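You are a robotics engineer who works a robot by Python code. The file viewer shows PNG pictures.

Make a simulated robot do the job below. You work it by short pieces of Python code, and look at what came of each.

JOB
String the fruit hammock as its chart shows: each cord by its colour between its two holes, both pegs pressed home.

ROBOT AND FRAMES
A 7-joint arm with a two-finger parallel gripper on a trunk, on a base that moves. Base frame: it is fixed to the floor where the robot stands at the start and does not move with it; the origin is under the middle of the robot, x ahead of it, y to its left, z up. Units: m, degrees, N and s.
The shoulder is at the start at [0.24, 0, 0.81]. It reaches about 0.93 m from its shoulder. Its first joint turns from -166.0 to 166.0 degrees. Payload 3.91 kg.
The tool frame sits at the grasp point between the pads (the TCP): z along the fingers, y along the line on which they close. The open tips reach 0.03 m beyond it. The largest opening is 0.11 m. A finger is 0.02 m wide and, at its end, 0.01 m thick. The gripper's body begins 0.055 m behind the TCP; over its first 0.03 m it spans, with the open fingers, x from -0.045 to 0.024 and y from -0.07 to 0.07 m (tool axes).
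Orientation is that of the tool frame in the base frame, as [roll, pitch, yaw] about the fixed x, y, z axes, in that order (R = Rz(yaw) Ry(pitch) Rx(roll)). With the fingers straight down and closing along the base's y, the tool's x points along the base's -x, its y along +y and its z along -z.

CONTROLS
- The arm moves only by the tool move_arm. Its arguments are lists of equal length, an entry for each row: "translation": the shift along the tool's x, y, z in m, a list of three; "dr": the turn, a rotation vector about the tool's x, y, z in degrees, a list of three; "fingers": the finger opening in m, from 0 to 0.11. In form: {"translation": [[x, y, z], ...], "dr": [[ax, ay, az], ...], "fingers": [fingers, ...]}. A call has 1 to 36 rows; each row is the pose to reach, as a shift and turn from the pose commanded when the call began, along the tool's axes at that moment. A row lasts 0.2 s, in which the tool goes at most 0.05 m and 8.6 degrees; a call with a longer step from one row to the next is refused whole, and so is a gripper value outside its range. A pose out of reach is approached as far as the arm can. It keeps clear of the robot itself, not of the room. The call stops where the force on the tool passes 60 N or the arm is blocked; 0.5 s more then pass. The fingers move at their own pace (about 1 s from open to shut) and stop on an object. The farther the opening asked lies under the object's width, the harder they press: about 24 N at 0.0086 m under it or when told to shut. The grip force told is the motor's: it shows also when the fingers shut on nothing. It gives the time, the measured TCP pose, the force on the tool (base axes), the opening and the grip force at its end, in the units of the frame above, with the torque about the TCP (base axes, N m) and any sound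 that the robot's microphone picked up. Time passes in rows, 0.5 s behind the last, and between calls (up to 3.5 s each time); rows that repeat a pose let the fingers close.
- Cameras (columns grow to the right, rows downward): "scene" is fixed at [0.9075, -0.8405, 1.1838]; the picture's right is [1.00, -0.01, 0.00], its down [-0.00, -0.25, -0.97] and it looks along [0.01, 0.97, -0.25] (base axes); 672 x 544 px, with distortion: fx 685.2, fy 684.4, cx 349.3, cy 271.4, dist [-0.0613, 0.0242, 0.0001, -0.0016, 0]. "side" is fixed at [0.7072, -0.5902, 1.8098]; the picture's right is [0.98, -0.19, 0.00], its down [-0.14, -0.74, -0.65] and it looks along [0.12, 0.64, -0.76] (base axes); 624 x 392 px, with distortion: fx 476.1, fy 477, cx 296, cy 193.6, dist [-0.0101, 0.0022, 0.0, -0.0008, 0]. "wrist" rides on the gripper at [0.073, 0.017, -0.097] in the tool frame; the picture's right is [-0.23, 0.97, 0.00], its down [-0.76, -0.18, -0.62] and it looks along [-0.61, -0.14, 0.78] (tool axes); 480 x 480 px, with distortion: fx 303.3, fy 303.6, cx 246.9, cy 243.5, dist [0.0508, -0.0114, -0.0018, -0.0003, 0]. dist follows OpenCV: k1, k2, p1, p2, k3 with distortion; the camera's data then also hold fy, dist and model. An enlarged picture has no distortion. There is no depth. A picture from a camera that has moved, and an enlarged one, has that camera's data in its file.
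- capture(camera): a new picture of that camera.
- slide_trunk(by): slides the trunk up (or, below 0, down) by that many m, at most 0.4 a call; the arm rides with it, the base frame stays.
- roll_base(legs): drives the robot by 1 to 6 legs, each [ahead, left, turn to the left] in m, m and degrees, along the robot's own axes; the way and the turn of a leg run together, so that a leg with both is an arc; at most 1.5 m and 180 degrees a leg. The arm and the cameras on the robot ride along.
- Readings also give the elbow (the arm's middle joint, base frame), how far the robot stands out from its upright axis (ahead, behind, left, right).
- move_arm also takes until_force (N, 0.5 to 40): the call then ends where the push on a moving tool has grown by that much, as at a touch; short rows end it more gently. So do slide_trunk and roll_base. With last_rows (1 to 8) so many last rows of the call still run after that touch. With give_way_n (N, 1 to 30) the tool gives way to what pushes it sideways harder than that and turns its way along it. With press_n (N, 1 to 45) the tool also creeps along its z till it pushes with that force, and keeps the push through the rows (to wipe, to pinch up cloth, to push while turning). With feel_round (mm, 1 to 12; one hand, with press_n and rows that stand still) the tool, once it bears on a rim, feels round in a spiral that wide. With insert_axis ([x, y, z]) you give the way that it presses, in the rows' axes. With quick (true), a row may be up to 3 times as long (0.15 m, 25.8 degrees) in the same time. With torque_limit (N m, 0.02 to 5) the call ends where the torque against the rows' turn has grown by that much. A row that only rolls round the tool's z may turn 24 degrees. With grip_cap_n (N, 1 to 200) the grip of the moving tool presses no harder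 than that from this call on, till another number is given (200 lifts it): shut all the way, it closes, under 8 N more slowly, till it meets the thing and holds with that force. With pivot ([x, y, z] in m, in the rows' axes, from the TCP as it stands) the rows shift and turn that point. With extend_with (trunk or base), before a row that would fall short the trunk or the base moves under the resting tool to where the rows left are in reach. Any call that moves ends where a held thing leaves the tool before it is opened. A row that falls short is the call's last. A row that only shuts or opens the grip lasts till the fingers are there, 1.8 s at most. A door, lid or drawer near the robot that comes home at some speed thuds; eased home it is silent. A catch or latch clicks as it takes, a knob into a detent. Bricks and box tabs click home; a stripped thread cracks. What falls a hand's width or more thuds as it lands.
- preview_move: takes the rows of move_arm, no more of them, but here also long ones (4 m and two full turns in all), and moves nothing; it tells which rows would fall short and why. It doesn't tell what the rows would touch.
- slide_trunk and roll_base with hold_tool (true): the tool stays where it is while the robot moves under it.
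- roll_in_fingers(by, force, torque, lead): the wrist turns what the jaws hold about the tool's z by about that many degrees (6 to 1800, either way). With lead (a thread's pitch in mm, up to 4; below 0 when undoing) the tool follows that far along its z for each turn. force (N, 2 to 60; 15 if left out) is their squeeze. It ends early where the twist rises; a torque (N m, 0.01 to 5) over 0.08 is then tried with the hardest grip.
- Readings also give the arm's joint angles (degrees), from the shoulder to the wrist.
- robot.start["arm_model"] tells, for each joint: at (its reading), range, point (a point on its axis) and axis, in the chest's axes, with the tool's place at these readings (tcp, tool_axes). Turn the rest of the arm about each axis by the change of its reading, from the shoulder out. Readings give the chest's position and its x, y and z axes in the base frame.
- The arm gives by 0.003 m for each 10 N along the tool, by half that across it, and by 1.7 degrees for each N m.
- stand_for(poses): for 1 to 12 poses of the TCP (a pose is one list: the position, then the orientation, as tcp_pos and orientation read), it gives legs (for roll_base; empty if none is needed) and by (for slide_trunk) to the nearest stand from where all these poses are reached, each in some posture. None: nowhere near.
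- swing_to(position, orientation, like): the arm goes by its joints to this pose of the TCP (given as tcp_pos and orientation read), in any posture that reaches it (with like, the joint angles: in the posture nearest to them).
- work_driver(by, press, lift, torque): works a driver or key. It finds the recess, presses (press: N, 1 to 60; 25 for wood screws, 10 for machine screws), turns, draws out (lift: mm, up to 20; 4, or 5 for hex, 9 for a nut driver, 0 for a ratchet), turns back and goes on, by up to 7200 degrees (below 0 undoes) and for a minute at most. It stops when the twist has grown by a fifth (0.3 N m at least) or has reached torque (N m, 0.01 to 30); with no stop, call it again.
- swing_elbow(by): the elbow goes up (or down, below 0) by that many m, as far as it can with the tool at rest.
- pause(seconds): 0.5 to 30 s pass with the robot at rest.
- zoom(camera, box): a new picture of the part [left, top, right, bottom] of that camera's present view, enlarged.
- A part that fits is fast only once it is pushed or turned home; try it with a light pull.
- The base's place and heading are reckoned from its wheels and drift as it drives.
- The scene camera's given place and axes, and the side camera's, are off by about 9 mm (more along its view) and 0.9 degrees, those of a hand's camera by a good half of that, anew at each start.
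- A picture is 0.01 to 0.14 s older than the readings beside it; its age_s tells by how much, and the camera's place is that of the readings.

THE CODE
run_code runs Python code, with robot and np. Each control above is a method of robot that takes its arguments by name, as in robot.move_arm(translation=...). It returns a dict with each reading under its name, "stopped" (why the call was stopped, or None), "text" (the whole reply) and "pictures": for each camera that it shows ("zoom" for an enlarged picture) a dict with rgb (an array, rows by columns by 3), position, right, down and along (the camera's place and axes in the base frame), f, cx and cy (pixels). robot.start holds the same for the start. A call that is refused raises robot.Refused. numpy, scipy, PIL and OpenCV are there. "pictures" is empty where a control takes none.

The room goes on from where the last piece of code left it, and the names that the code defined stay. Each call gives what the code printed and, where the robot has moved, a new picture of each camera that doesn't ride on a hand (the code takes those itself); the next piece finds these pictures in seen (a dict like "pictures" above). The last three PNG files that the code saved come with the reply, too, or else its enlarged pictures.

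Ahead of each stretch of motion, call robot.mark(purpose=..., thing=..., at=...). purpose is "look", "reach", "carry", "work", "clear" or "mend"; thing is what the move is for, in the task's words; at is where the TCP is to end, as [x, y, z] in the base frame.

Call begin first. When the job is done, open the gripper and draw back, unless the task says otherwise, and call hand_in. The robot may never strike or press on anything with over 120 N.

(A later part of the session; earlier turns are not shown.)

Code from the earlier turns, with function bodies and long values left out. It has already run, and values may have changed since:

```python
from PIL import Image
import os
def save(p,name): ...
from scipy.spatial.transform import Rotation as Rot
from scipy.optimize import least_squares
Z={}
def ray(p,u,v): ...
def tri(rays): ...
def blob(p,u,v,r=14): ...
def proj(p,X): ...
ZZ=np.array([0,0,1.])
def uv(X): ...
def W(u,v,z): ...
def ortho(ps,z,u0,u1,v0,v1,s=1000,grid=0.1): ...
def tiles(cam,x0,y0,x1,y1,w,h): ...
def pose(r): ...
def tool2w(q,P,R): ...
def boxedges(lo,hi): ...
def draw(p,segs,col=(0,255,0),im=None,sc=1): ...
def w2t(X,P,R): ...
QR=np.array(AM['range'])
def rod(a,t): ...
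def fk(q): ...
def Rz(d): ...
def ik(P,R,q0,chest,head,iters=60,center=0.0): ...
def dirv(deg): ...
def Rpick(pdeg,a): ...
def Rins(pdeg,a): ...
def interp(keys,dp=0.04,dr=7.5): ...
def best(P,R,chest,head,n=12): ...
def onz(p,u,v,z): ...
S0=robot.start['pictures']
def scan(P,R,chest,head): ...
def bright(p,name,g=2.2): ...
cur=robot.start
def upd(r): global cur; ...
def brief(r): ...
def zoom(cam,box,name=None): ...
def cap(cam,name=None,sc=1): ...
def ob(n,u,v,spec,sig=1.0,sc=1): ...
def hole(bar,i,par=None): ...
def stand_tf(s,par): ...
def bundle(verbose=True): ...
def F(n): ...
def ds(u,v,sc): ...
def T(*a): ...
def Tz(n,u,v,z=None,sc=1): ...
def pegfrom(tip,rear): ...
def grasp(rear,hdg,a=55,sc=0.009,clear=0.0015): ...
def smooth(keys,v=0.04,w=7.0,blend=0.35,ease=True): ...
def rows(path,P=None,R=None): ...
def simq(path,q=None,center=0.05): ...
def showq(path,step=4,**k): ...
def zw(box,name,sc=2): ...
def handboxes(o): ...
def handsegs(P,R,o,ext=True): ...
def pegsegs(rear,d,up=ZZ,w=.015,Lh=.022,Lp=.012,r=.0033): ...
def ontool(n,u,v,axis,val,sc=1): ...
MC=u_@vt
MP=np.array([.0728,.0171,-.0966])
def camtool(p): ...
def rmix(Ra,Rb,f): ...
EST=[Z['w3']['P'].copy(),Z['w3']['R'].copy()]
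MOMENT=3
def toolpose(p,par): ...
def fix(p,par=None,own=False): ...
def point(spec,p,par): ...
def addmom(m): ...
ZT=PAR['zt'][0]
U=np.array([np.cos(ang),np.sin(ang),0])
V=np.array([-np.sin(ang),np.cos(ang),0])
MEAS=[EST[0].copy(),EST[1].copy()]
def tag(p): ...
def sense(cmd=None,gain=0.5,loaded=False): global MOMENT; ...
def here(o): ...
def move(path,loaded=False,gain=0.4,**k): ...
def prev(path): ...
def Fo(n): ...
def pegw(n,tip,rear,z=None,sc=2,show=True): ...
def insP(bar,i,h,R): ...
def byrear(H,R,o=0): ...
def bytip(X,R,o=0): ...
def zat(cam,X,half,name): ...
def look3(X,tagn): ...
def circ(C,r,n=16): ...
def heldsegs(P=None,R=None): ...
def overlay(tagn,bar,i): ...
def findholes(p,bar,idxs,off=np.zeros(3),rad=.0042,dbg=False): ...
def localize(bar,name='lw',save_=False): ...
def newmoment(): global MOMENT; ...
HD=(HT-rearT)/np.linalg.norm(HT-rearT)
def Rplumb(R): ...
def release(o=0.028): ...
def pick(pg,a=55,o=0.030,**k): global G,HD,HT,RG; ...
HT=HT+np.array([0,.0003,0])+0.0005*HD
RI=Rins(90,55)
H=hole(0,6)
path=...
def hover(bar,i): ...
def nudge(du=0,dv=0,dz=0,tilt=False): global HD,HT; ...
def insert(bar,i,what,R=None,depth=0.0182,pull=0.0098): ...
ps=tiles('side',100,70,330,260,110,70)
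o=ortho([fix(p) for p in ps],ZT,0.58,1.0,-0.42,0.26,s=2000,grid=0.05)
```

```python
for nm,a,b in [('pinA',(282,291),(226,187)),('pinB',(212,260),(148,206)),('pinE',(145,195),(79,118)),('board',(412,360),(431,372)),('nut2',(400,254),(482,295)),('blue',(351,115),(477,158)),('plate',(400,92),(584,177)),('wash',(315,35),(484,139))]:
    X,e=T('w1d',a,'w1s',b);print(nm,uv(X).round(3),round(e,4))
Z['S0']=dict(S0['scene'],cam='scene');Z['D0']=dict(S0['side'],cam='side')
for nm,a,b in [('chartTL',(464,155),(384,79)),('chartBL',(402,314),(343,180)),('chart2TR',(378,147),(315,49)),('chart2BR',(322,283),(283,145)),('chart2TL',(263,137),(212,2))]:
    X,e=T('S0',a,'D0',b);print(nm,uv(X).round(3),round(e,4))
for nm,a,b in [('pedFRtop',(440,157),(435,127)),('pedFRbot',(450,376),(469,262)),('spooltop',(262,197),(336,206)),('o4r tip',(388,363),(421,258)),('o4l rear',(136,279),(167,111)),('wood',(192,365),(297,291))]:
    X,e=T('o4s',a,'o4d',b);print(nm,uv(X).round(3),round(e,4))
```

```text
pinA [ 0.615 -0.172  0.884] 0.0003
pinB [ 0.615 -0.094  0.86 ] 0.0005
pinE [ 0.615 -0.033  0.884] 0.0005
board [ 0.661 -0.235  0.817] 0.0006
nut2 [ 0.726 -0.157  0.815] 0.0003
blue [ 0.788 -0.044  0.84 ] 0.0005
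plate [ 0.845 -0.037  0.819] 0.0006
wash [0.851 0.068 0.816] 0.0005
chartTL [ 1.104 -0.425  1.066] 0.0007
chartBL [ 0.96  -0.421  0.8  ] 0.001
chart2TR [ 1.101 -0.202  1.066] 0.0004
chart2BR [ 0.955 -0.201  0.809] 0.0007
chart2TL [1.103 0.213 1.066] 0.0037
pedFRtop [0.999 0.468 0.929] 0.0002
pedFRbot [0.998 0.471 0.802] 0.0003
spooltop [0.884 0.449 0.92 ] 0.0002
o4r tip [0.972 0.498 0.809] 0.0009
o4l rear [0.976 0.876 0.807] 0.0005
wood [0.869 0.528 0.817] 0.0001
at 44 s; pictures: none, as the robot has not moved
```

```python
UF=uv(hole(0,0))[0];UB=uv(hole(1,0))[0]
BOX={'table':(0.485,1.14,-0.96,2,0.76,0.8),'tray':(UF-.033,UB+.033,-.945,-.627,.8,.818),'barF':(UF-.014,UF+.014,-.942,-.629,.862,.886),'barB':(UB-.014,UB+.014,-.942,-.629,.862,.886),
 'postF':(UF-.012,UF+.012,-.655,-.63,.8,.87),'postB':(UB-.012,UB+.012,-.655,-.63,.8,.87),'postF2':(UF-.012,UF+.012,-.942,-.917,.8,.87),'postB2':(UB-.012,UB+.012,-.942,-.917,.8,.87),
 'board':(.52,.662,-.236,.115,.8,.817),'plate':(.845,.902,-.207,-.035,.8,.82),'rack':(.84,.902,-.04,.075,.8,.817),'ped':(.998,1.12,.468,.86,.8,.93),'dog':(1.02,1.11,.52,.86,.93,1.2),'wood':(.775,.872,.525,.865,.8,.825),
 'dograck':(.52,.74,.38,.9,.8,.90),'chart3':(.975,1.1,.96,1.3,.8,1.0),'mat':(.6,.92,.94,1.4,.8,.825)}
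CYL={'pinA':(.615,-.172,.0035,.885),'pinB':(.615,-.094,.0035,.861),'pinE':(.615,-.033,.0035,.885),'pinF':(.585,.012,.0035,.86),'pinC':(.555,-.094,.0035,.86),'nut2':(.726,-.157,.016,.816),'blue':(.788,-.044,.009,.841),
 'green':(.764,-.265,.015,.822),'white':(.821,-.254,.015,.812),'small':(.785,-.21,.01,.812),'nut':(.831,-.307,.016,.816),'knob':(.824,-.365,.008,.818),'spool':(.884,.449,.042,.921),
 'cap1':(.857,.122,.008,.818),'cap2':(.722,.058,.008,.818),'cap3':(.722,.118,.008,.82),'y1':(.783,.056,.011,.838),'or':(.778,.11,.012,.842),'pu':(.778,.165,.012,.842),'y2':(.806,.225,.011,.838),'bl2':(.8,.305,.009,.841)}
CHARTS={'chart':(-.84,-.42),'chart2':(-.205,.215)}
DONE=[(1,9),(0,6)]
def sdbox(X,b):
    lo=np.array(b[0::2]);hi=np.array(b[1::2]);q=np.maximum(lo-X,X-hi)
    return np.linalg.norm(np.maximum(q,0),axis=1)+np.minimum(q.max(1),0)
def envdist(Xw,rad,skip=()):
    X=np.stack([Xw@U,Xw@V,Xw[:,2]],1);out={}
    for k,b in BOX.items(): out[k]=(sdbox(X,b)-rad).min()
    for k,(u,v,r,z) in CYL.items():
        a=np.hypot(X[:,0]-u,X[:,1]-v)-r;b=X[:,2]-z
        out[k]=(np.hypot(np.maximum(a,0),np.maximum(b,0))+np.minimum(np.maximum(a,b),0)-rad).min()
    c,s=np.cos(np.radians(28.5)),np.sin(np.radians(28.5))
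    Y=np.stack([(X[:,0]-.955)*c-(X[:,2]-.803)*s,X[:,1],(X[:,0]-.955)*s+(X[:,2]-.803)*c],1)
    for k,(v0,v1) in CHARTS.items(): out[k]=(sdbox(Y,(0,.05,v0,v1,0,.303))-rad).min()
    for bar,i in DONE:
        h=uv(hole(bar,i));out['peg%d_%d'%(bar,i+1)]=(sdbox(X,(h[0]-.0075,h[0]+.0075,h[1]-.0075,h[1]+.0075,.886,.908))-rad).min()
    for k in skip: out.pop(k,None)
    return out
def boxpts(lo,hi,s=0.005):
    g=[np.linspace(a,b,max(2,int(np.ceil((b-a)/s))+1)) for a,b in zip(lo,hi)];X=np.stack(np.meshgrid(*g,indexing='ij'),-1).reshape(-1,3)
    m=((X<=np.array(lo)+1e-9)|(X>=np.array(hi)-1e-9)).any(1);return X[m]
ringp=lambda r,z:np.array([[r*np.cos(t),r*np.sin(t),z] for t in np.linspace(0,6.283,32,endpoint=False)])
BODY=np.vstack([boxpts([-.0235,-.056,-.07],[.0235,.056,-.055]),boxpts([-.025,-.054,-.1],[.025,.054,-.07],.008),boxpts([-.046,-.022,-.105],[-.024,.022,-.066]),ringp(.043,-.105),ringp(.043,-.13),ringp(.04,-.16)])
def parts(P,R,o,q=None):
    h=o/2;fg=np.vstack([boxpts([-.01,h,0.003],[.01,h+.011,.03],.004),boxpts([-.01,h,-.055],[.01,h+.016,.003])]);fg=np.vstack([fg,fg*[1,-1,1]])
    out={'finger':(P+fg@R.T,0),'body':(P+BODY@R.T,0),'cam':(P+np.array([MP-0.016*MC[:,2],[.055,.012,-.12]])@R.T,np.array([.024,.01]))}
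    if q is not None:
        ch=np.array(cur['chest position']);Rc=np.array(cur['chest axes']).T
        _,_,pts,axs=fk(q);pts=ch+pts@Rc.T;axs=axs@Rc.T;S,E,Wr=pts[1],pts[3],pts[5]
        out['wrist']=(np.array([Wr+axs[5]*t for t in(-.02,0,.02)]+[Wr+(E-Wr)*.14]),0.048)
        out['fore']=(np.array([Wr+(E-Wr)*t for t in np.linspace(.2,1,17)]),np.interp(np.linspace(.2,1,17),[.2,.55,.65,1],[.034,.034,.052,.058]))
        out['elbow']=(np.array([E+axs[3]*t for t in(-.02,0,.02)]),0.06)
        out['upper']=(np.array([S+(E-S)*t for t in np.linspace(0,1,8)]),0.055)
    return out
def check(path,skip=(),thr=0.02,q=None,show=True):
    s=simq(path,q=q);worst={}
    for i,((P,R,o),(qq,e,el)) in enumerate(zip(path,s)):
        for nm,(X,rad) in parts(P,R,o if o>0 else 0.014,qq).items():
            for k,d in envdist(X,rad,skip).items():
                if d<thr and d<worst.get((nm,k),(9,))[0]: worst[(nm,k)]=(d,i)
    print('rows',len(path),'close:',', '.join('%s-%s %.0fmm@%d'%(a,b,d*1e3,i) for (a,b),(d,i) in sorted(worst.items(),key=lambda t:t[1][0])))
    Q=np.array([x[0] for x in s]);print('  q end',Q[-1].round(),'min margins',np.minimum(Q-QR[:,0],QR[:,1]-Q).min(0).round(),'max err',round(max(x[1] for x in s),4),'max step',np.abs(np.diff(Q,axis=0)).max().round() if len(Q)>1 else 0,'elbow end',uv(s[-1][2]).round(2))
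    return Q[-1]
pg=pegfrom(Tz('w1d',487,366),Tz('w1d',448,339));print(uv(pg[0]),pg[1:])
G,RG=grasp(*pg[:2])
pre,k0=release()
path=smooth([k0,(EST[0]+[0,0,.06]+.02*V,EST[1],.028),(W(.70,-.50,1.02),Rpick(0,15),.032),(W(.70,-.27,.96),Rpick(-75,45),.032),(G+[0,0,.04],RG,.032)],v=0.045,w=8.0)
q=check(path+[(G,RG,.03)]);showq(path);prev(pre+path)
```

```text
[ 0.69441535 -0.23694705  0.80752143] (np.float64(-90.47467518048585), np.float64(0.038031055623842396))
rows 29 close: finger-table 2mm@28, finger-board 2mm@28, finger-peg0_7 11mm@0, body-nut2 11mm@28, body-board 15mm@28
  q end [ -50.   98. -128.   71.  -83.  111.  164.] min margins [109.  14.  19.  27.  51.   2.   8.] max err 0.0 max step 12.0 elbow end [ 0.57 -0.34  1.13]
0 [ 0.566 -0.799  0.941] [  55.  103.  -96.  119. -113.   93.  -64.] 0.0 [ 0.23 -0.79  1.18]
4 [ 0.598 -0.717  0.99 ] [ 46. 107. -88. 117. -95.  98. -38.] 0.0 [ 0.28 -0.78  1.2 ]
8 [ 0.64  -0.627  1.002] [ 38. 106. -84. 114. -84.  95.  -3.] 0.0 [ 0.33 -0.77  1.2 ]
12 [ 0.68  -0.537  1.013] [ 31. 104. -81. 115. -84.  88.  34.] 0.0 [ 0.37 -0.76  1.19]
16 [ 0.699 -0.447  1.005] [ 18. 105. -83. 119. -96.  88.  79.] 0.0 [ 0.43 -0.71  1.2 ]
20 [ 0.7   -0.356  0.983] [  -5.  109.  -94.  114. -100.  102.  123.] 0.0 [ 0.52 -0.6   1.21]
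24 [ 0.699 -0.267  0.948] [ -32.  110. -111.   93.  -89.  111.  154.] 0.0 [ 0.56 -0.45  1.21]
27 [ 0.694 -0.227  0.867] [ -49.  101. -126.   73.  -81.  113.  164.] 0.0 [ 0.57 -0.35  1.15]
31 would fall short: row 31 (row 31: joint 6, 7 at its end (1 is at the shoulder); short by 0.001 m and 25.0 degrees; another posture of the arm reaches the last pose; with extend_with the robot looks for a place from which the rows are in reach)
at 44 s; pictures: scene, side
```

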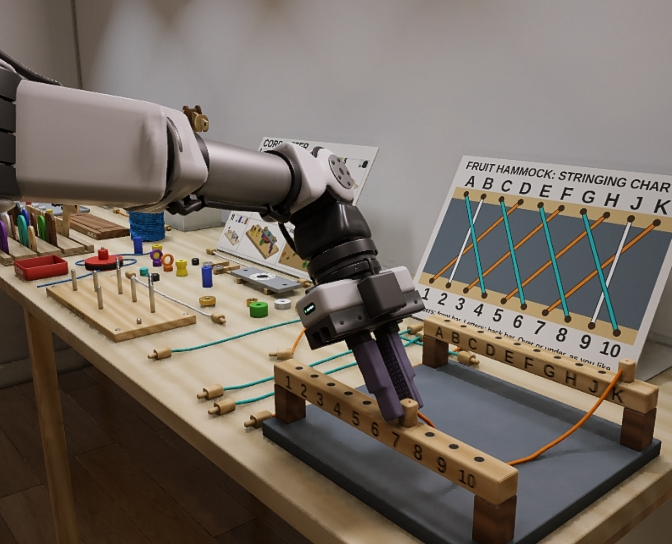

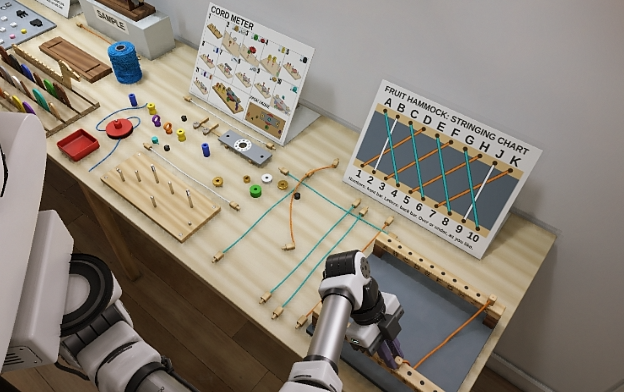

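```python
X,e=T('w1d',(155,91),'w1s',(198,165));print(uv(X),e)
CYL['cap3']=(uv(X)[0],uv(X)[1],.008,X[2])
pg=pegfrom(Tz('w1d',110,109),Tz('w1d',138,130));print(uv(pg[0]),pg[1:])
G,RG=grasp(pg[0],90)
path=smooth([k0,(EST[0]+[0,0,.06]+.02*V,EST[1],.028),(W(.68,-.40,1.02),Rpick(90,15),.028),(W(.693,.02,.97),RG,.024),(G+[0,0,.045],RG,.021)],v=0.047,w=8.0)
q=check(path+[(G,RG,.02)]);showq(path);prev(pre+path)
```

```text
[0.7265298  0.11740278 0.81484485] 0.00027436957120377883
[0.69322734 0.10121295 0.80752143] (np.float64(87.7277157347354), np.float64(0.03584973006677992))
rows 24 close: finger-table 2mm@23, finger-cap3 4mm@23, finger-board 5mm@23, finger-peg0_7 12mm@0, finger-cap2 12mm@23, body-board 14mm@23
  q end [-39.  67. -84.  74. -90.  38. -30.] min margins [109.  18.  51.  27.  51.  18. 108.] max err 0.0 max step 7.0 elbow end [ 0.55 -0.41  0.96]
0 [ 0.566 -0.799  0.943] [  55.  103.  -96.  119. -113.   93.  -64.] 0.0 [ 0.23 -0.79  1.18]
4 [ 0.607 -0.646  0.995] [ 43. 106. -85. 119. -87.  97. -53.] 0.0 [ 0.3  -0.78  1.2 ]
8 [ 0.658 -0.467  1.011] [ 25. 101. -80. 113. -72.  90. -40.] 0.0 [ 0.4  -0.74  1.18]
12 [ 0.683 -0.284  1.006] [  7.  93. -79. 109. -71.  76. -27.] 0.0 [ 0.49 -0.67  1.13]
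16 [ 0.689 -0.099  0.984] [-13.  84. -80. 101. -81.  59. -19.] 0.0 [ 0.55 -0.57  1.07]
20 [0.693 0.06  0.915] [-33.  74. -82.  84. -89.  43. -22.] 0.0 [ 0.57 -0.45  1.01]
22 [0.693 0.091 0.872] [-38.  71. -83.  77. -90.  40. -25.] 0.0 [ 0.56 -0.41  0.99]
26 every row is in reach
at 44 s; pictures: scene, side
```

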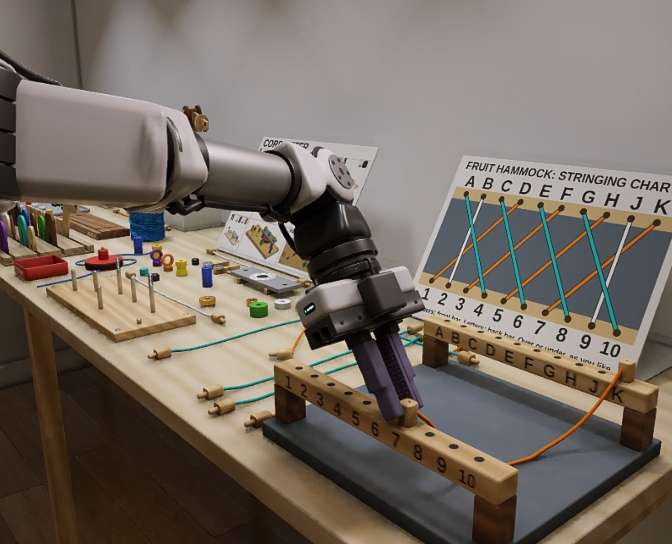

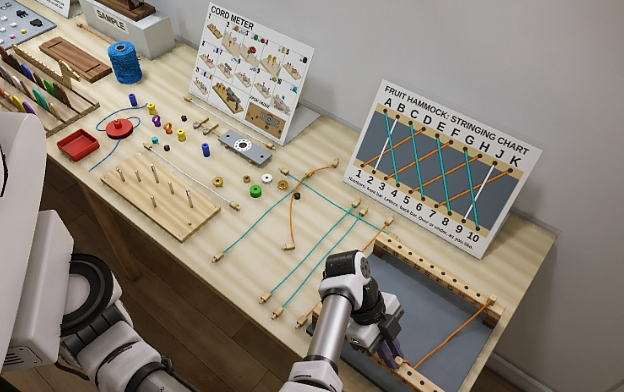

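```python
path=smooth([k0,(EST[0]+[0,0,.06]+.02*V,EST[1],.028),(W(.68,-.40,1.02),Rpick(90,15),.028),(W(.693,.02,.97),RG,.028),(G+[0,0,.04],RG,.028)],v=0.045,w=8.0)
robot.mark(purpose='reach',thing='white cord, first peg',at=G.round(3).tolist())
move(pre+path,gain=0.7)
zw([165,130,355,320],'pw');zat('side',pg[0],52,'pd')
```

```text
t 50.6 stop None uvz [0.6921 0.0919 0.8654] ori [180.0, -55.0, 129.8] F [-0.1, 0.1, 0.9] Tq [0.0, 0.0, -0.02] open 0.0279 grip 0.1
   q [-38.0, 72.1, -85.2, 77.0, -87.9, 38.3, -25.4] elbow [ 0.56 -0.42  0.99] chest [0.3484, -0.1964, 1.0994] base [0.2074, -0.1997, 0.2]
   tcp-cmd [-1.2  0.5 -1.5] cam-cmd [-0.9  0.8 -1.3] rot [-0.01 -0.06 -0.04]
at 51 s; pictures: scene, side, pw.png, pd.png
```

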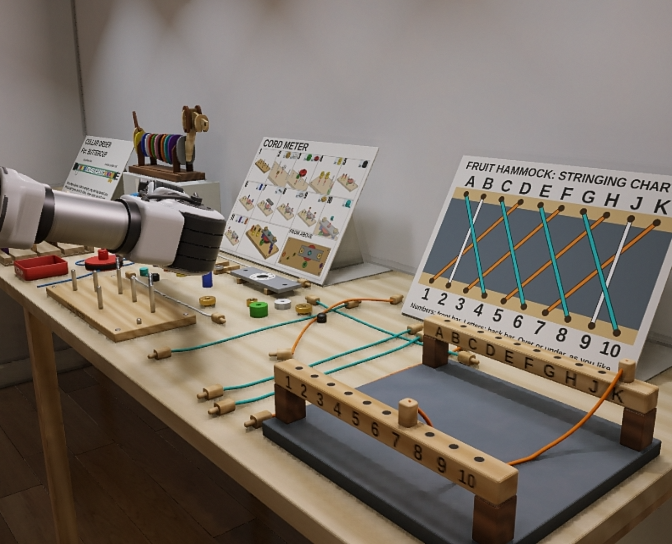

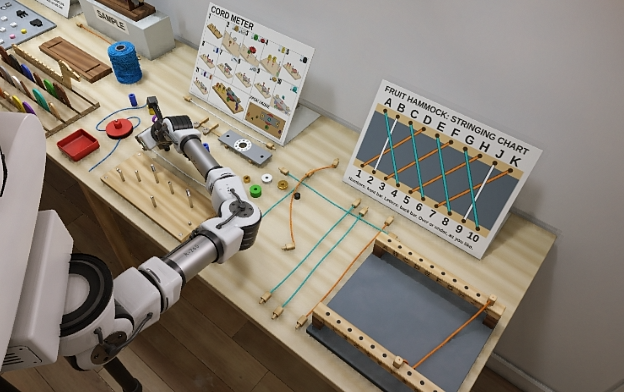

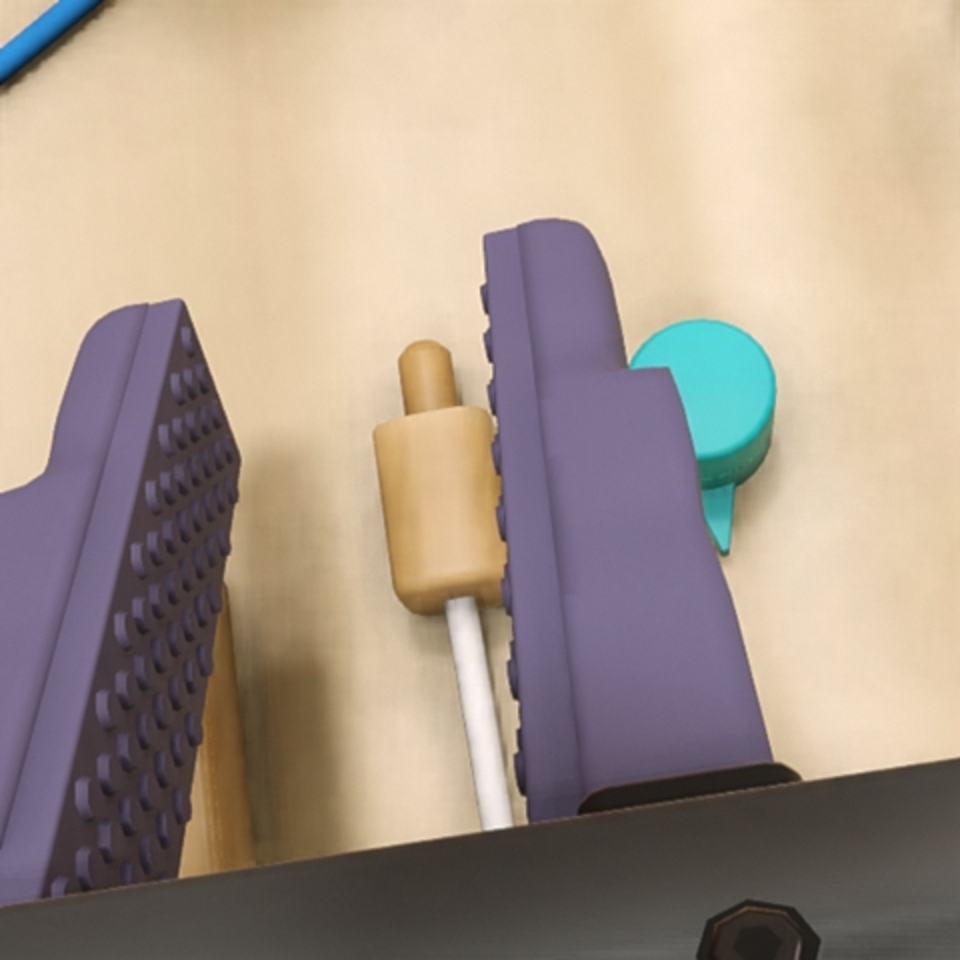

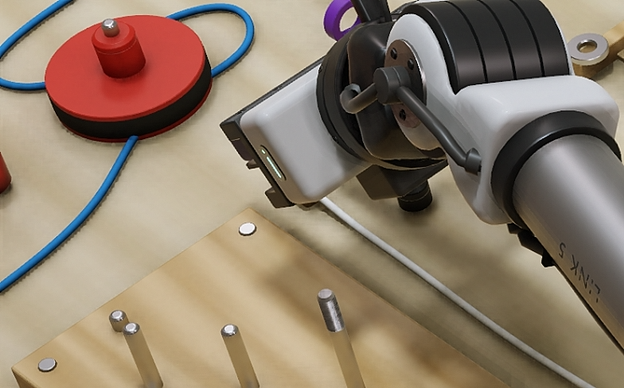

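```python
pg=pegw('pw',(425,341),(460,598))
c=onz(Fo('pw'),*ds(702,388,2),0.8148);e=onz(Fo('pw'),*ds(776,388,2),0.8148);print(uv(c),np.linalg.norm(c-e))
CYL['cap3']=(uv(c)[0],uv(c)[1],.0088,.815)
G,RG=grasp(*pg[:2]);check(smooth([here(.028),(G,RG,.021)],v=.01),thr=0.035)
```

```text
peg [0.6945 0.1014 0.8076] [8.95176e+01 3.44000e-02]
[0.72717749 0.11931951 0.8148    ] 0.00846460161531284
rows 6 close: finger-table 2mm@5, finger-cap3 2mm@5, finger-board 6mm@5, finger-cap2 12mm@5, body-board 14mm@5, body-table 27mm@5, body-cap2 27mm@5, body-y1 28mm@5, body-pinE 34mm@2
  q end [-39.  68. -85.  74. -90.  37. -29.] min margins [125.  52.  62.  70.  74.  77. 143.] max err 0.0 max step 1.0 elbow end [ 0.55 -0.41  0.97]
at 51 s; pictures: none, as the robot has not moved
```

```python
def pick(pg,a=55,o=0.028,v=0.02,**k):
    global HT,HD,G,RG
    G,RG=grasp(*pg[:2],a=a,**k)
    path=smooth([here(o),(G+[0,0,0.018],RG,o),(G,RG,o)],v=v)
    path+=[(G,RG,o),(G,RG,0.0)]
    move(path,gain=0.3)
    HD=np.array([np.cos(np.radians(a)),0,np.sin(np.radians(a))])
    HT=RG.T@(pg[0]+0.0345*dirv(pg[1])-G);HT[1]=0.0003
    p=zw([175,140,325,290],'hw')
    im=draw(Fo('hw'),heldsegs(),sc=2);Image.fromarray(im).save('hw.png')
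    print('HT',HT.round(4))
pick(pg,o=0.021,v=0.009)
```

```text
t 52.9 stop None uvz [0.6947 0.0908 0.8273] ori [180.0, -55.0, 129.1] F [0.0, -0.7, 0.8] Tq [0.03, -0.03, -0.01] open 0.014 grip 23.9
   q [-38.4, 68.9, -86.3, 74.5, -88.2, 36.2, -28.7] elbow [ 0.56 -0.41  0.98] chest [0.3484, -0.1965, 1.0994] base [0.2074, -0.1997, 0.2]
   >> mean force: [0.15, -0.16, -0.03]
   tcp-cmd [ 0.3 -0.8  0.3] cam-cmd [-0.1  0.3  0.7] rot [ 0.04  0.04 -0.2 ]
HT [0.0095 0.0003 0.0474]
at 53 s; pictures: scene, side, hw.png
```

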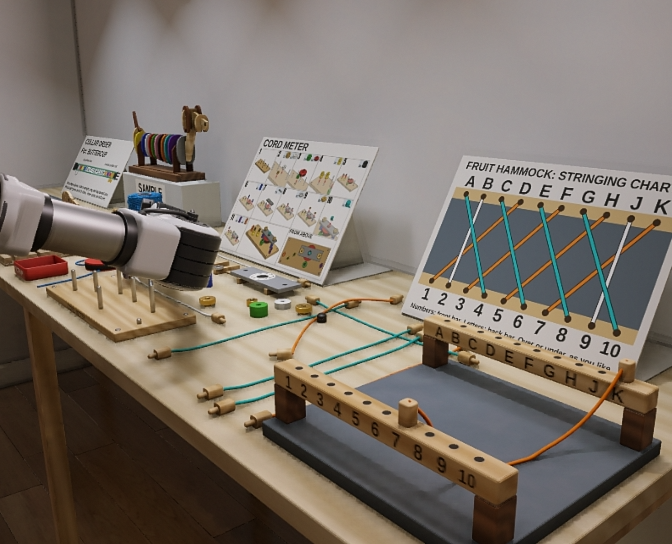

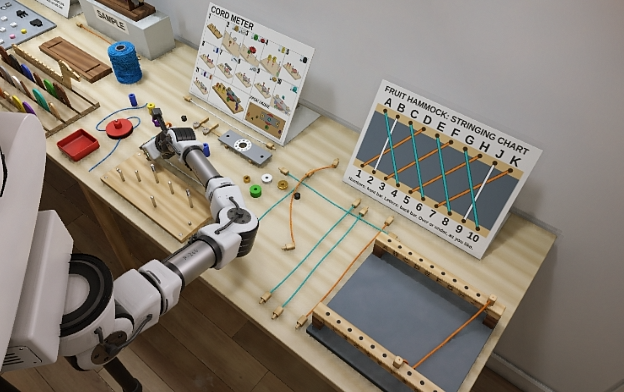

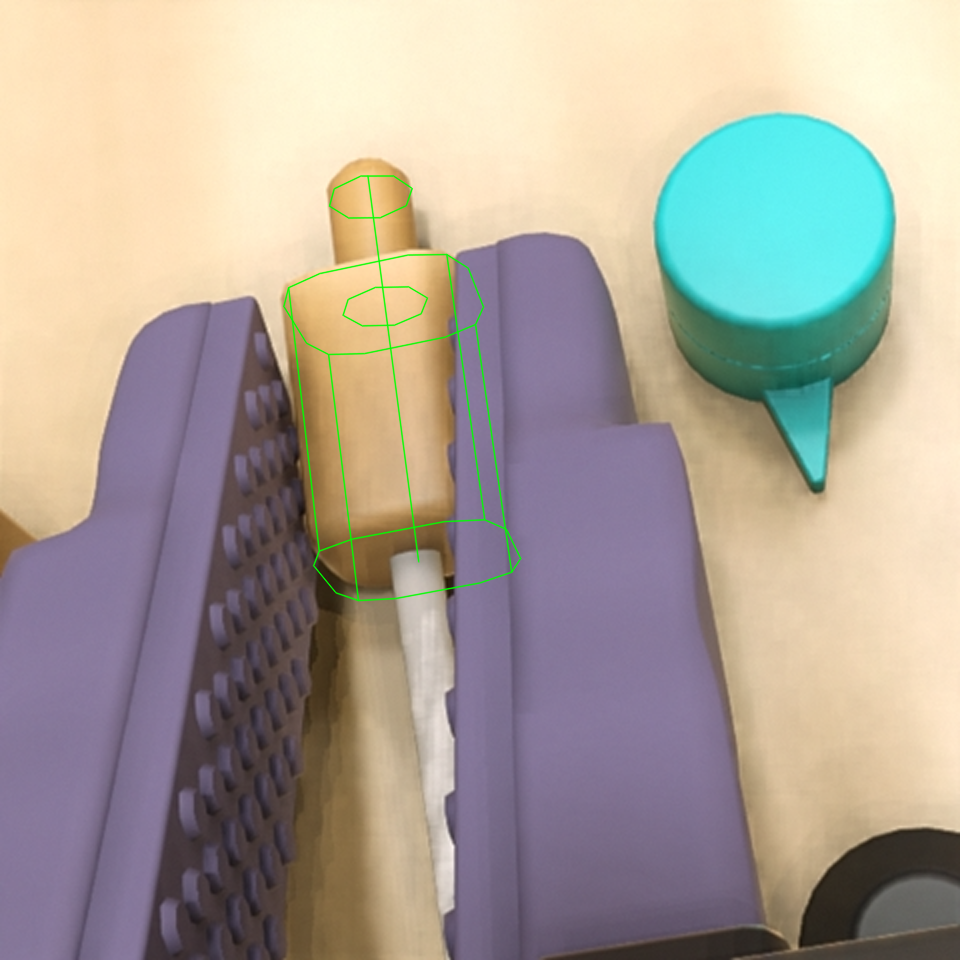

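```python
HT=HT+0.0006*HD
def shape(path,start,n=6):
    """box filter over one swing period"""
    Ps=np.array([start[0]]*(n-1)+[p[0] for p in path]+[path[-1][0]]*(n-1));Rs=[start[1]]*(n-1)+[p[1] for p in path]+[path[-1][1]]*(n-1)
    return [(Ps[i:i+n].mean(0),Rot.from_matrix(np.array(Rs[i:i+n])).mean().as_matrix(),path[min(i,len(path)-1)][2]) for i in range(len(path)+n-1)]
Rm=Rpick(70,45)
k=[here(0),(EST[0]+[0,0,.07],EST[1],0),byrear(W(.695,.02,1.02),Rpick(88,52)),byrear(W(.695,-.12,1.14),Rpick(82,48)),byrear(W(.695,-.235,1.20),Rpick(78,45)),byrear(W(.69,-.32,1.235),Rm),byrear(W(.69,-.56,1.235),Rm),byrear(W(.69,-.652,1.21),Rm)]
path=shape(smooth(k,v=0.045,ease=False),k[0])
check(path);prev(path)
print([uv(p[0]).round(3).tolist() for p in path[:8]])
```

```text
rows 27 close: finger-cap3 6mm@0, finger-table 9mm@0, finger-board 12mm@0, finger-cap2 18mm@0
  q end [ 35.  99. -57.  74. -48. 100. -51.] min margins [126.  25.  61.  46.  75.  15. 121.] max err 0.0 max step 6.0 elbow end [ 0.34 -0.77  1.18]
27 every row is in reach
[[0.694, 0.092, 0.835], [0.694, 0.09, 0.849], [0.694, 0.085, 0.87], [0.694, 0.076, 0.897], [0.694, 0.063, 0.93], [0.694, 0.045, 0.969], [0.694, 0.022, 1.005], [0.694, -0.005, 1.039]]
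at 53 s; pictures: scene, side
```

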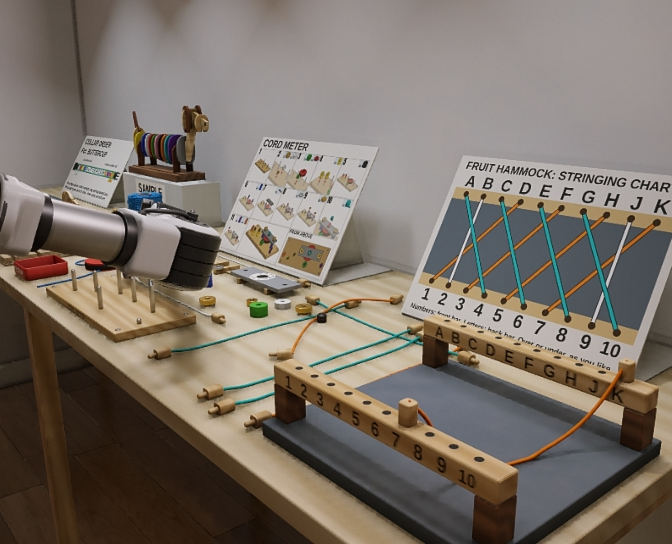

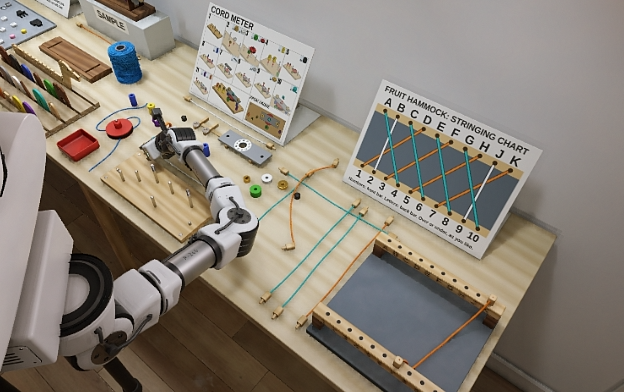

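```python
robot.mark(purpose='carry',thing='white cord 9-J, peg for J',at=bytip(hole(1,8)-[0,0,.012],RI)[0].round(3).tolist())
move(path)
a=zoom('scene',[300,310,430,415],'h1')
rear=EST[0]+EST[1]@(HT-0.034*HD);print(proj(F('h1'),[rear-[0,0,0.337],rear-[0,0,0.371]]))
```

```text
t 58.7 stop None uvz [ 0.6891 -0.6592  1.2315] ori [-179.9, -45.0, 110.1] F [0.2, -0.5, -0.5] Tq [0.01, 0.0, 0.01] open 0.014 grip 24.0
   q [32.6, 95.4, -51.9, 74.1, -53.0, 103.6, -48.9] elbow [ 0.35 -0.77  1.16] chest [0.3484, -0.1958, 1.1014] base [0.2074, -0.1997, 0.2]
   tcp-cmd [ 1.9 -0.3  0.5] cam-cmd [ 1.9 -0.4  1. ] rot [0.05 0.06 0.37]
[[405.8826897  202.70615528]
 [404.89938568 336.02456457]]
at 59 s; pictures: scene, side, h1.png
```

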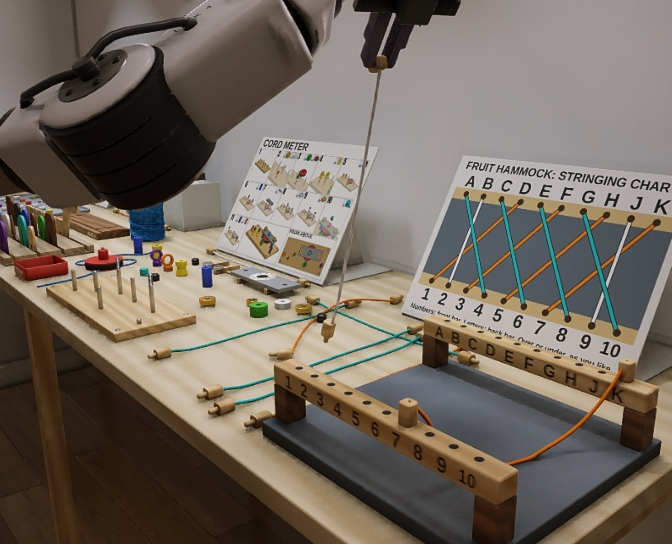

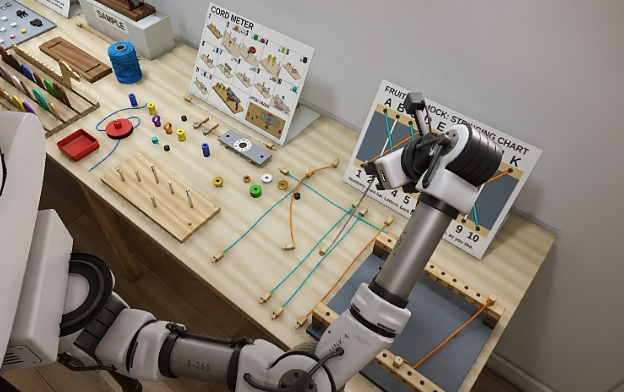

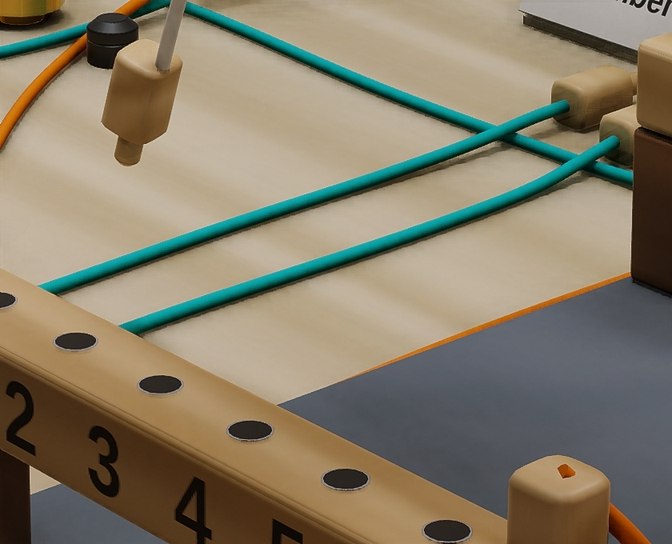

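```python
a=zoom('scene',[300,310,430,415],'h1');b=zoom('side',[300,210,420,310],'h3')
print(robot.capture(camera='side')['text'])
```

```text
taken
at 63 s; pictures: h1.png, h3.png
```

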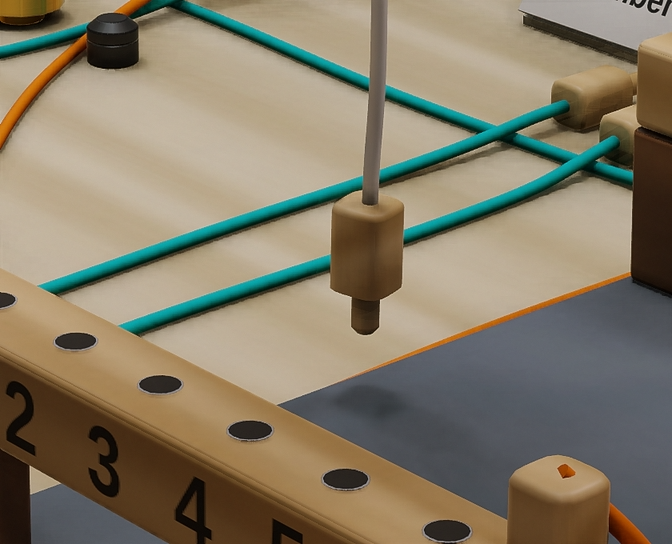

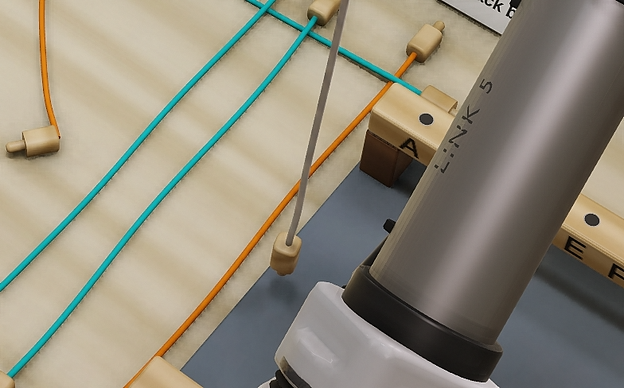

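```python
def laydown(bar,i,Rm,Rmid1,Rmid2,v0=-0.665,u0=0.69):
    H=hole(bar,i);h=uv(H)
    return [here(0),byrear(W(u0,v0-.005,1.183),Rm),byrear(W(u0,v0-.125,1.15),Rmid1),byrear(W(u0+.05*(h[0]-u0),v0-.21,1.10),Rmid2),byrear(W(u0+.35*(h[0]-u0),min(h[1],v0-.235)*.6+h[1]*.4,1.02),Rpick(88,-25)),bytip(H+[0,0,.045],RI),bytip(H+[0,0,.008],RI)]
path=smooth(laydown(1,8,Rm,Rpick(75,25),Rpick(82,0)),v=0.028)
check(path)
move(path)
hover(1,8)
```

```text
rows 19 close: finger-peg1_10 18mm@18
  q end [  16.   98. -103.   59. -112.   85.  -85.] min margins [128.  14.  44.  49.  52.   5.  76.] max err 0.0 max step 7.0 elbow end [ 0.45 -0.72  1.14]
t 67.4 stop None uvz [ 0.8057 -0.8646  0.9393] ori [179.9, 35.1, 130.0] F [-0.2, 0.0, -0.7] Tq [0.02, 0.02, 0.0] open 0.014 grip 24.8
   q [16.3, 98.3, -104.0, 58.4, -110.7, 84.2, -85.6] elbow [ 0.44 -0.72  1.14] chest [0.3479, -0.1985, 1.0999] base [0.2074, -0.1997, 0.2]
   tcp-cmd [ 0.  -1.5  1. ] cam-cmd [-0.6 -0.9 -0.3] rot [-0.09 -0.01  0.24]
   holes [6, 7, 8, 9] shift mm [1.31 2.2  2.09] res [-4.1  2.4 -3.9 -0.6 -3.9 -0.9 17.1 -2.  -0.3  2.1  1.7]
tip-hole mm [ 1.23  1.7  10.22] axis [ 0.    -0.001 -1.   ]
at 67 s; pictures: scene, side, Qd.png, Qw.png, ov.png
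```

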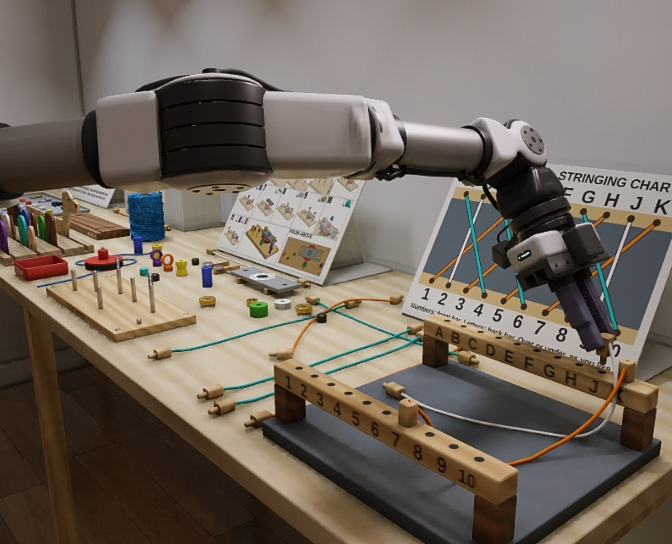

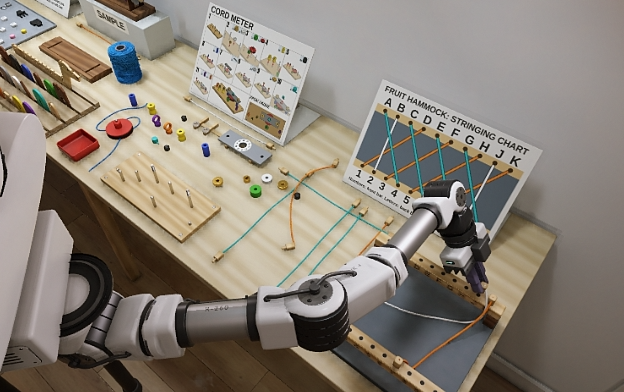

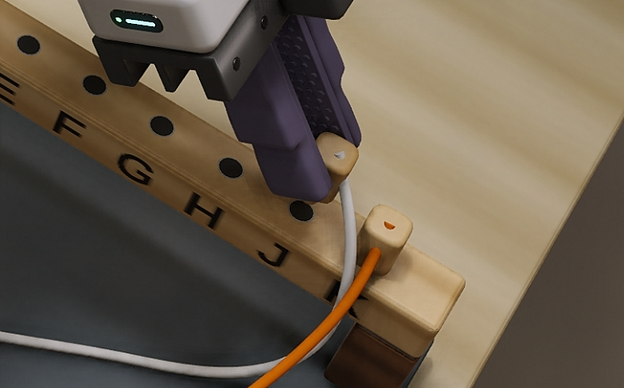

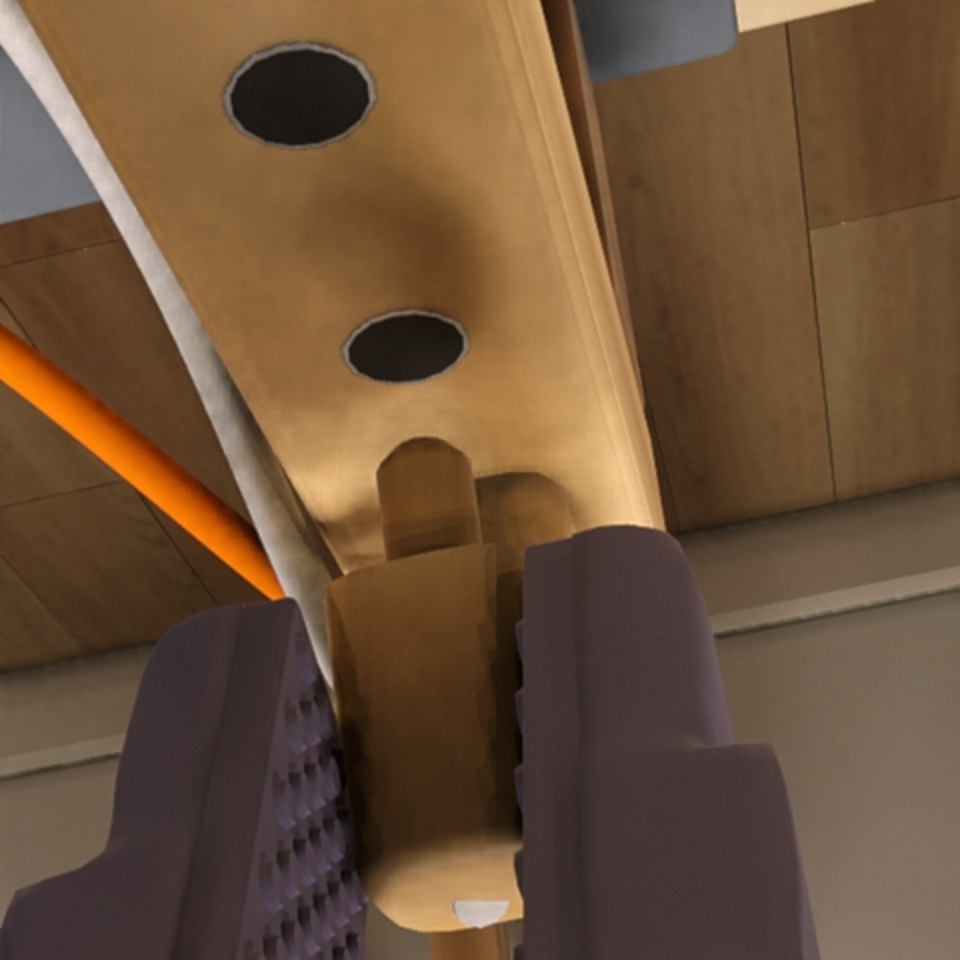

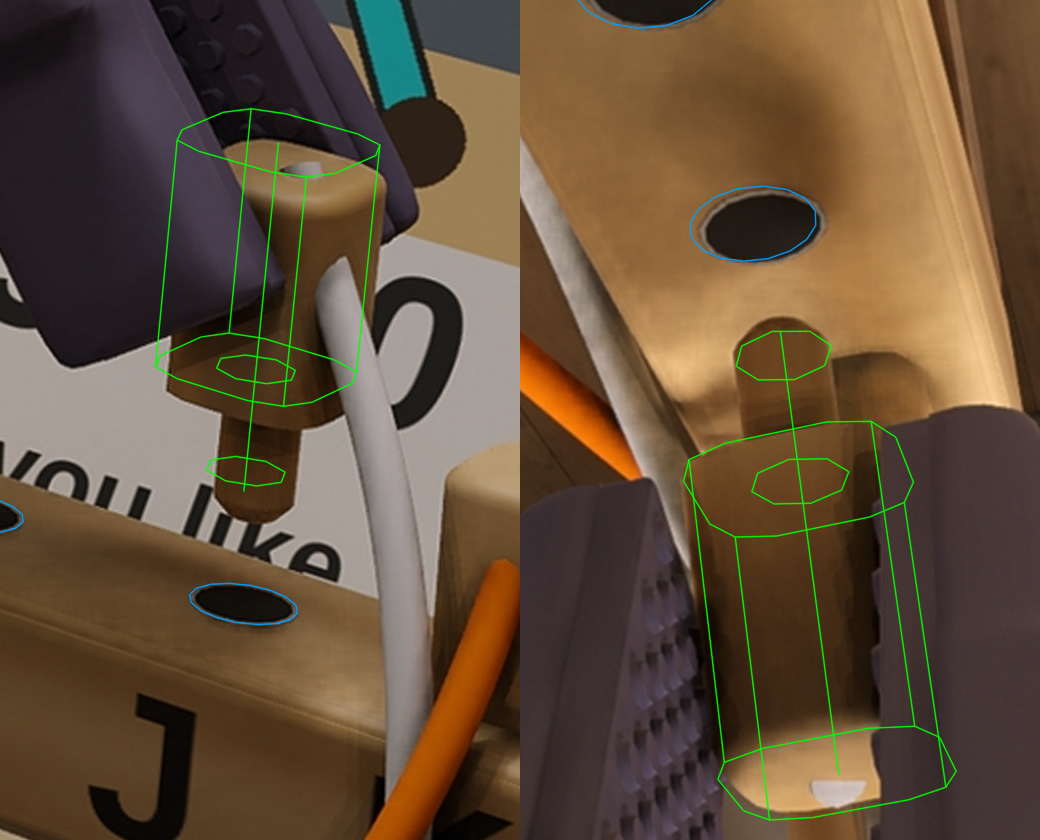

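```python
def localize(bar,imax=9,name='lw'):
    p=zoom('wrist',[110,0,350,240]);Z[name]=p
    hs=findholes(p,bar,[i for i in range(imax+1) if (bar,i) not in DONE]);q=fix(p)
    if not hs: print('no holes found');return
    def res(d): return np.r_[np.concatenate([(proj(q,hole(bar,i)-d)[0]-c)/0.7 for i,c in hs.items()]),d/0.0015]
    s=least_squares(res,np.zeros(3),x_scale=1e-3);d=s.x
    print('   holes',list(hs),'shift mm',(uv(d)*1000).round(2),'res',s.fun.round(1))
    EST[0]=EST[0]+d;MEAS[0]=MEAS[0]+d
    for pp in Z.values():
        if pp.get('mom')==MOMENT: pp['P']=MEAS[0].copy()
def hover(bar,i,loc=True):
    if loc: localize(bar,i)
    X=hole(bar,i)
    zat('scene',X+[0,0,.012],56,'Qs');zw([175,105,305,235],'Qw');os.remove('Qs.png');os.remove('Qw.png');zat('side',X+[0,0,.012],52,'Qd')
    overlay('Q',bar,i)
    print('tip-hole mm',(uv(MEAS[0]+MEAS[1]@HT-X)*1000).round(2),'axis',uv(MEAS[1]@HD).round(3))
hover(1,8)
```

```text
holes [6, 7, 8] shift mm [-0.84 -1.07 -1.07] res [-0.1  0.6  0.  -0.6  0.  -0.2  0.  -0.9 -0.7]
tip-hole mm [0.39 0.62 9.15] axis [ 0.    -0.001 -1.   ]
at 67 s; pictures: Qd.png, ov.png
```

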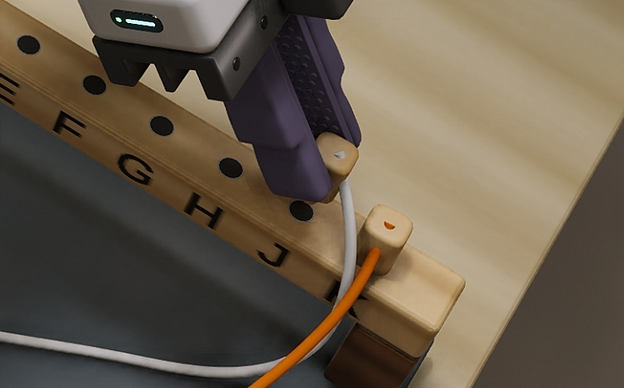

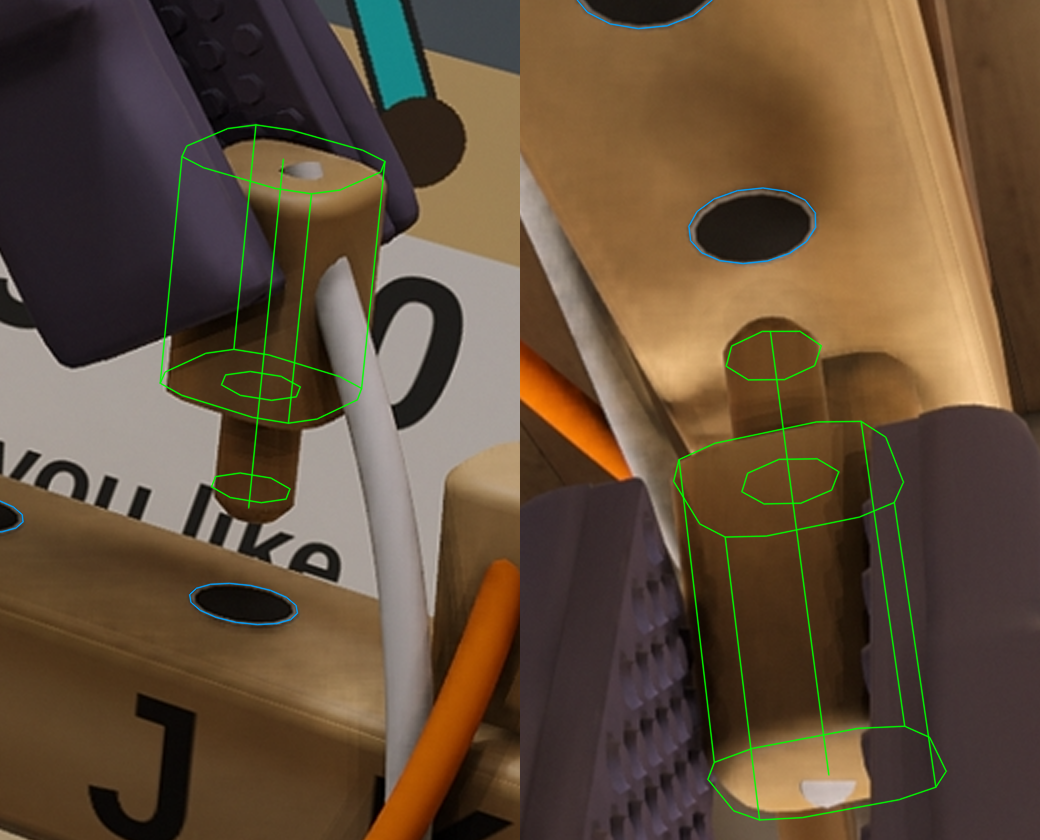

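```python
nudge(0,-0.4,-0.5)
def insert(bar,i,what,R=None,depth=0.0182,pull=0.0108):
    H=hole(bar,i);RJ=Rplumb(RI if R is None else R)
    h0=(EST[0]+EST[1]@HT-H)[2]
    hs=[h for h in(.008,.004) if h<h0-0.002]+[0,-.004,-.008,-.012,-.0155,-depth,-depth,-.014,-pull,-pull,-pull]
    path=[bytip(H+[0,0,h],RJ) for h in hs]
    robot.mark(purpose='work',thing=what,at=bytip(H-[0,0,.0125],RJ)[0].round(3).tolist())
    r=move(path,until_force=22,loaded=True)
    print('tip-hole mm',(uv(MEAS[0]+MEAS[1]@HT-H)*1000).round(2),'F',uv(np.array(r.get('mean force',r['contact_force']))).round(1))
    if 'snap' in str(r.get('heard')) and (bar,i) not in DONE: DONE.append((bar,i))
    zat('scene',H+[0,0,.007],56,'Qs')
    return r
r=insert(1,8,'white cord 9-J, peg into J')
a=zoom('scene',[355,365,455,430],'fs')
```

```text
t 69.9 stop None uvz [ 0.8057 -0.8632  0.9175] ori [-179.8, 34.9, 130.1] F [-0.5, 0.5, -5.4] Tq [0.02, 0.09, 0.0] open 0.014 grip 24.1
   q [16.2, 96.9, -104.9, 58.5, -111.4, 83.0, -84.6] elbow [ 0.45 -0.71  1.14] chest [0.3483, -0.1984, 1.0997] base [0.2074, -0.1997, 0.2]
    heard snap
   >> mean force: [-0.3, -0.21, -3.86] | heard: snap
   tcp-cmd [ 0.  -0.5 -2.5] cam-cmd [-0.6 -0.8 -2.6] rot [0.08 0.15 0.21]
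tip-hole mm [ -0.32  -0.59 -13.39] F [-0.4  0.  -3.9]
at 70 s; pictures: scene, side, Qs.png, fs.png
```

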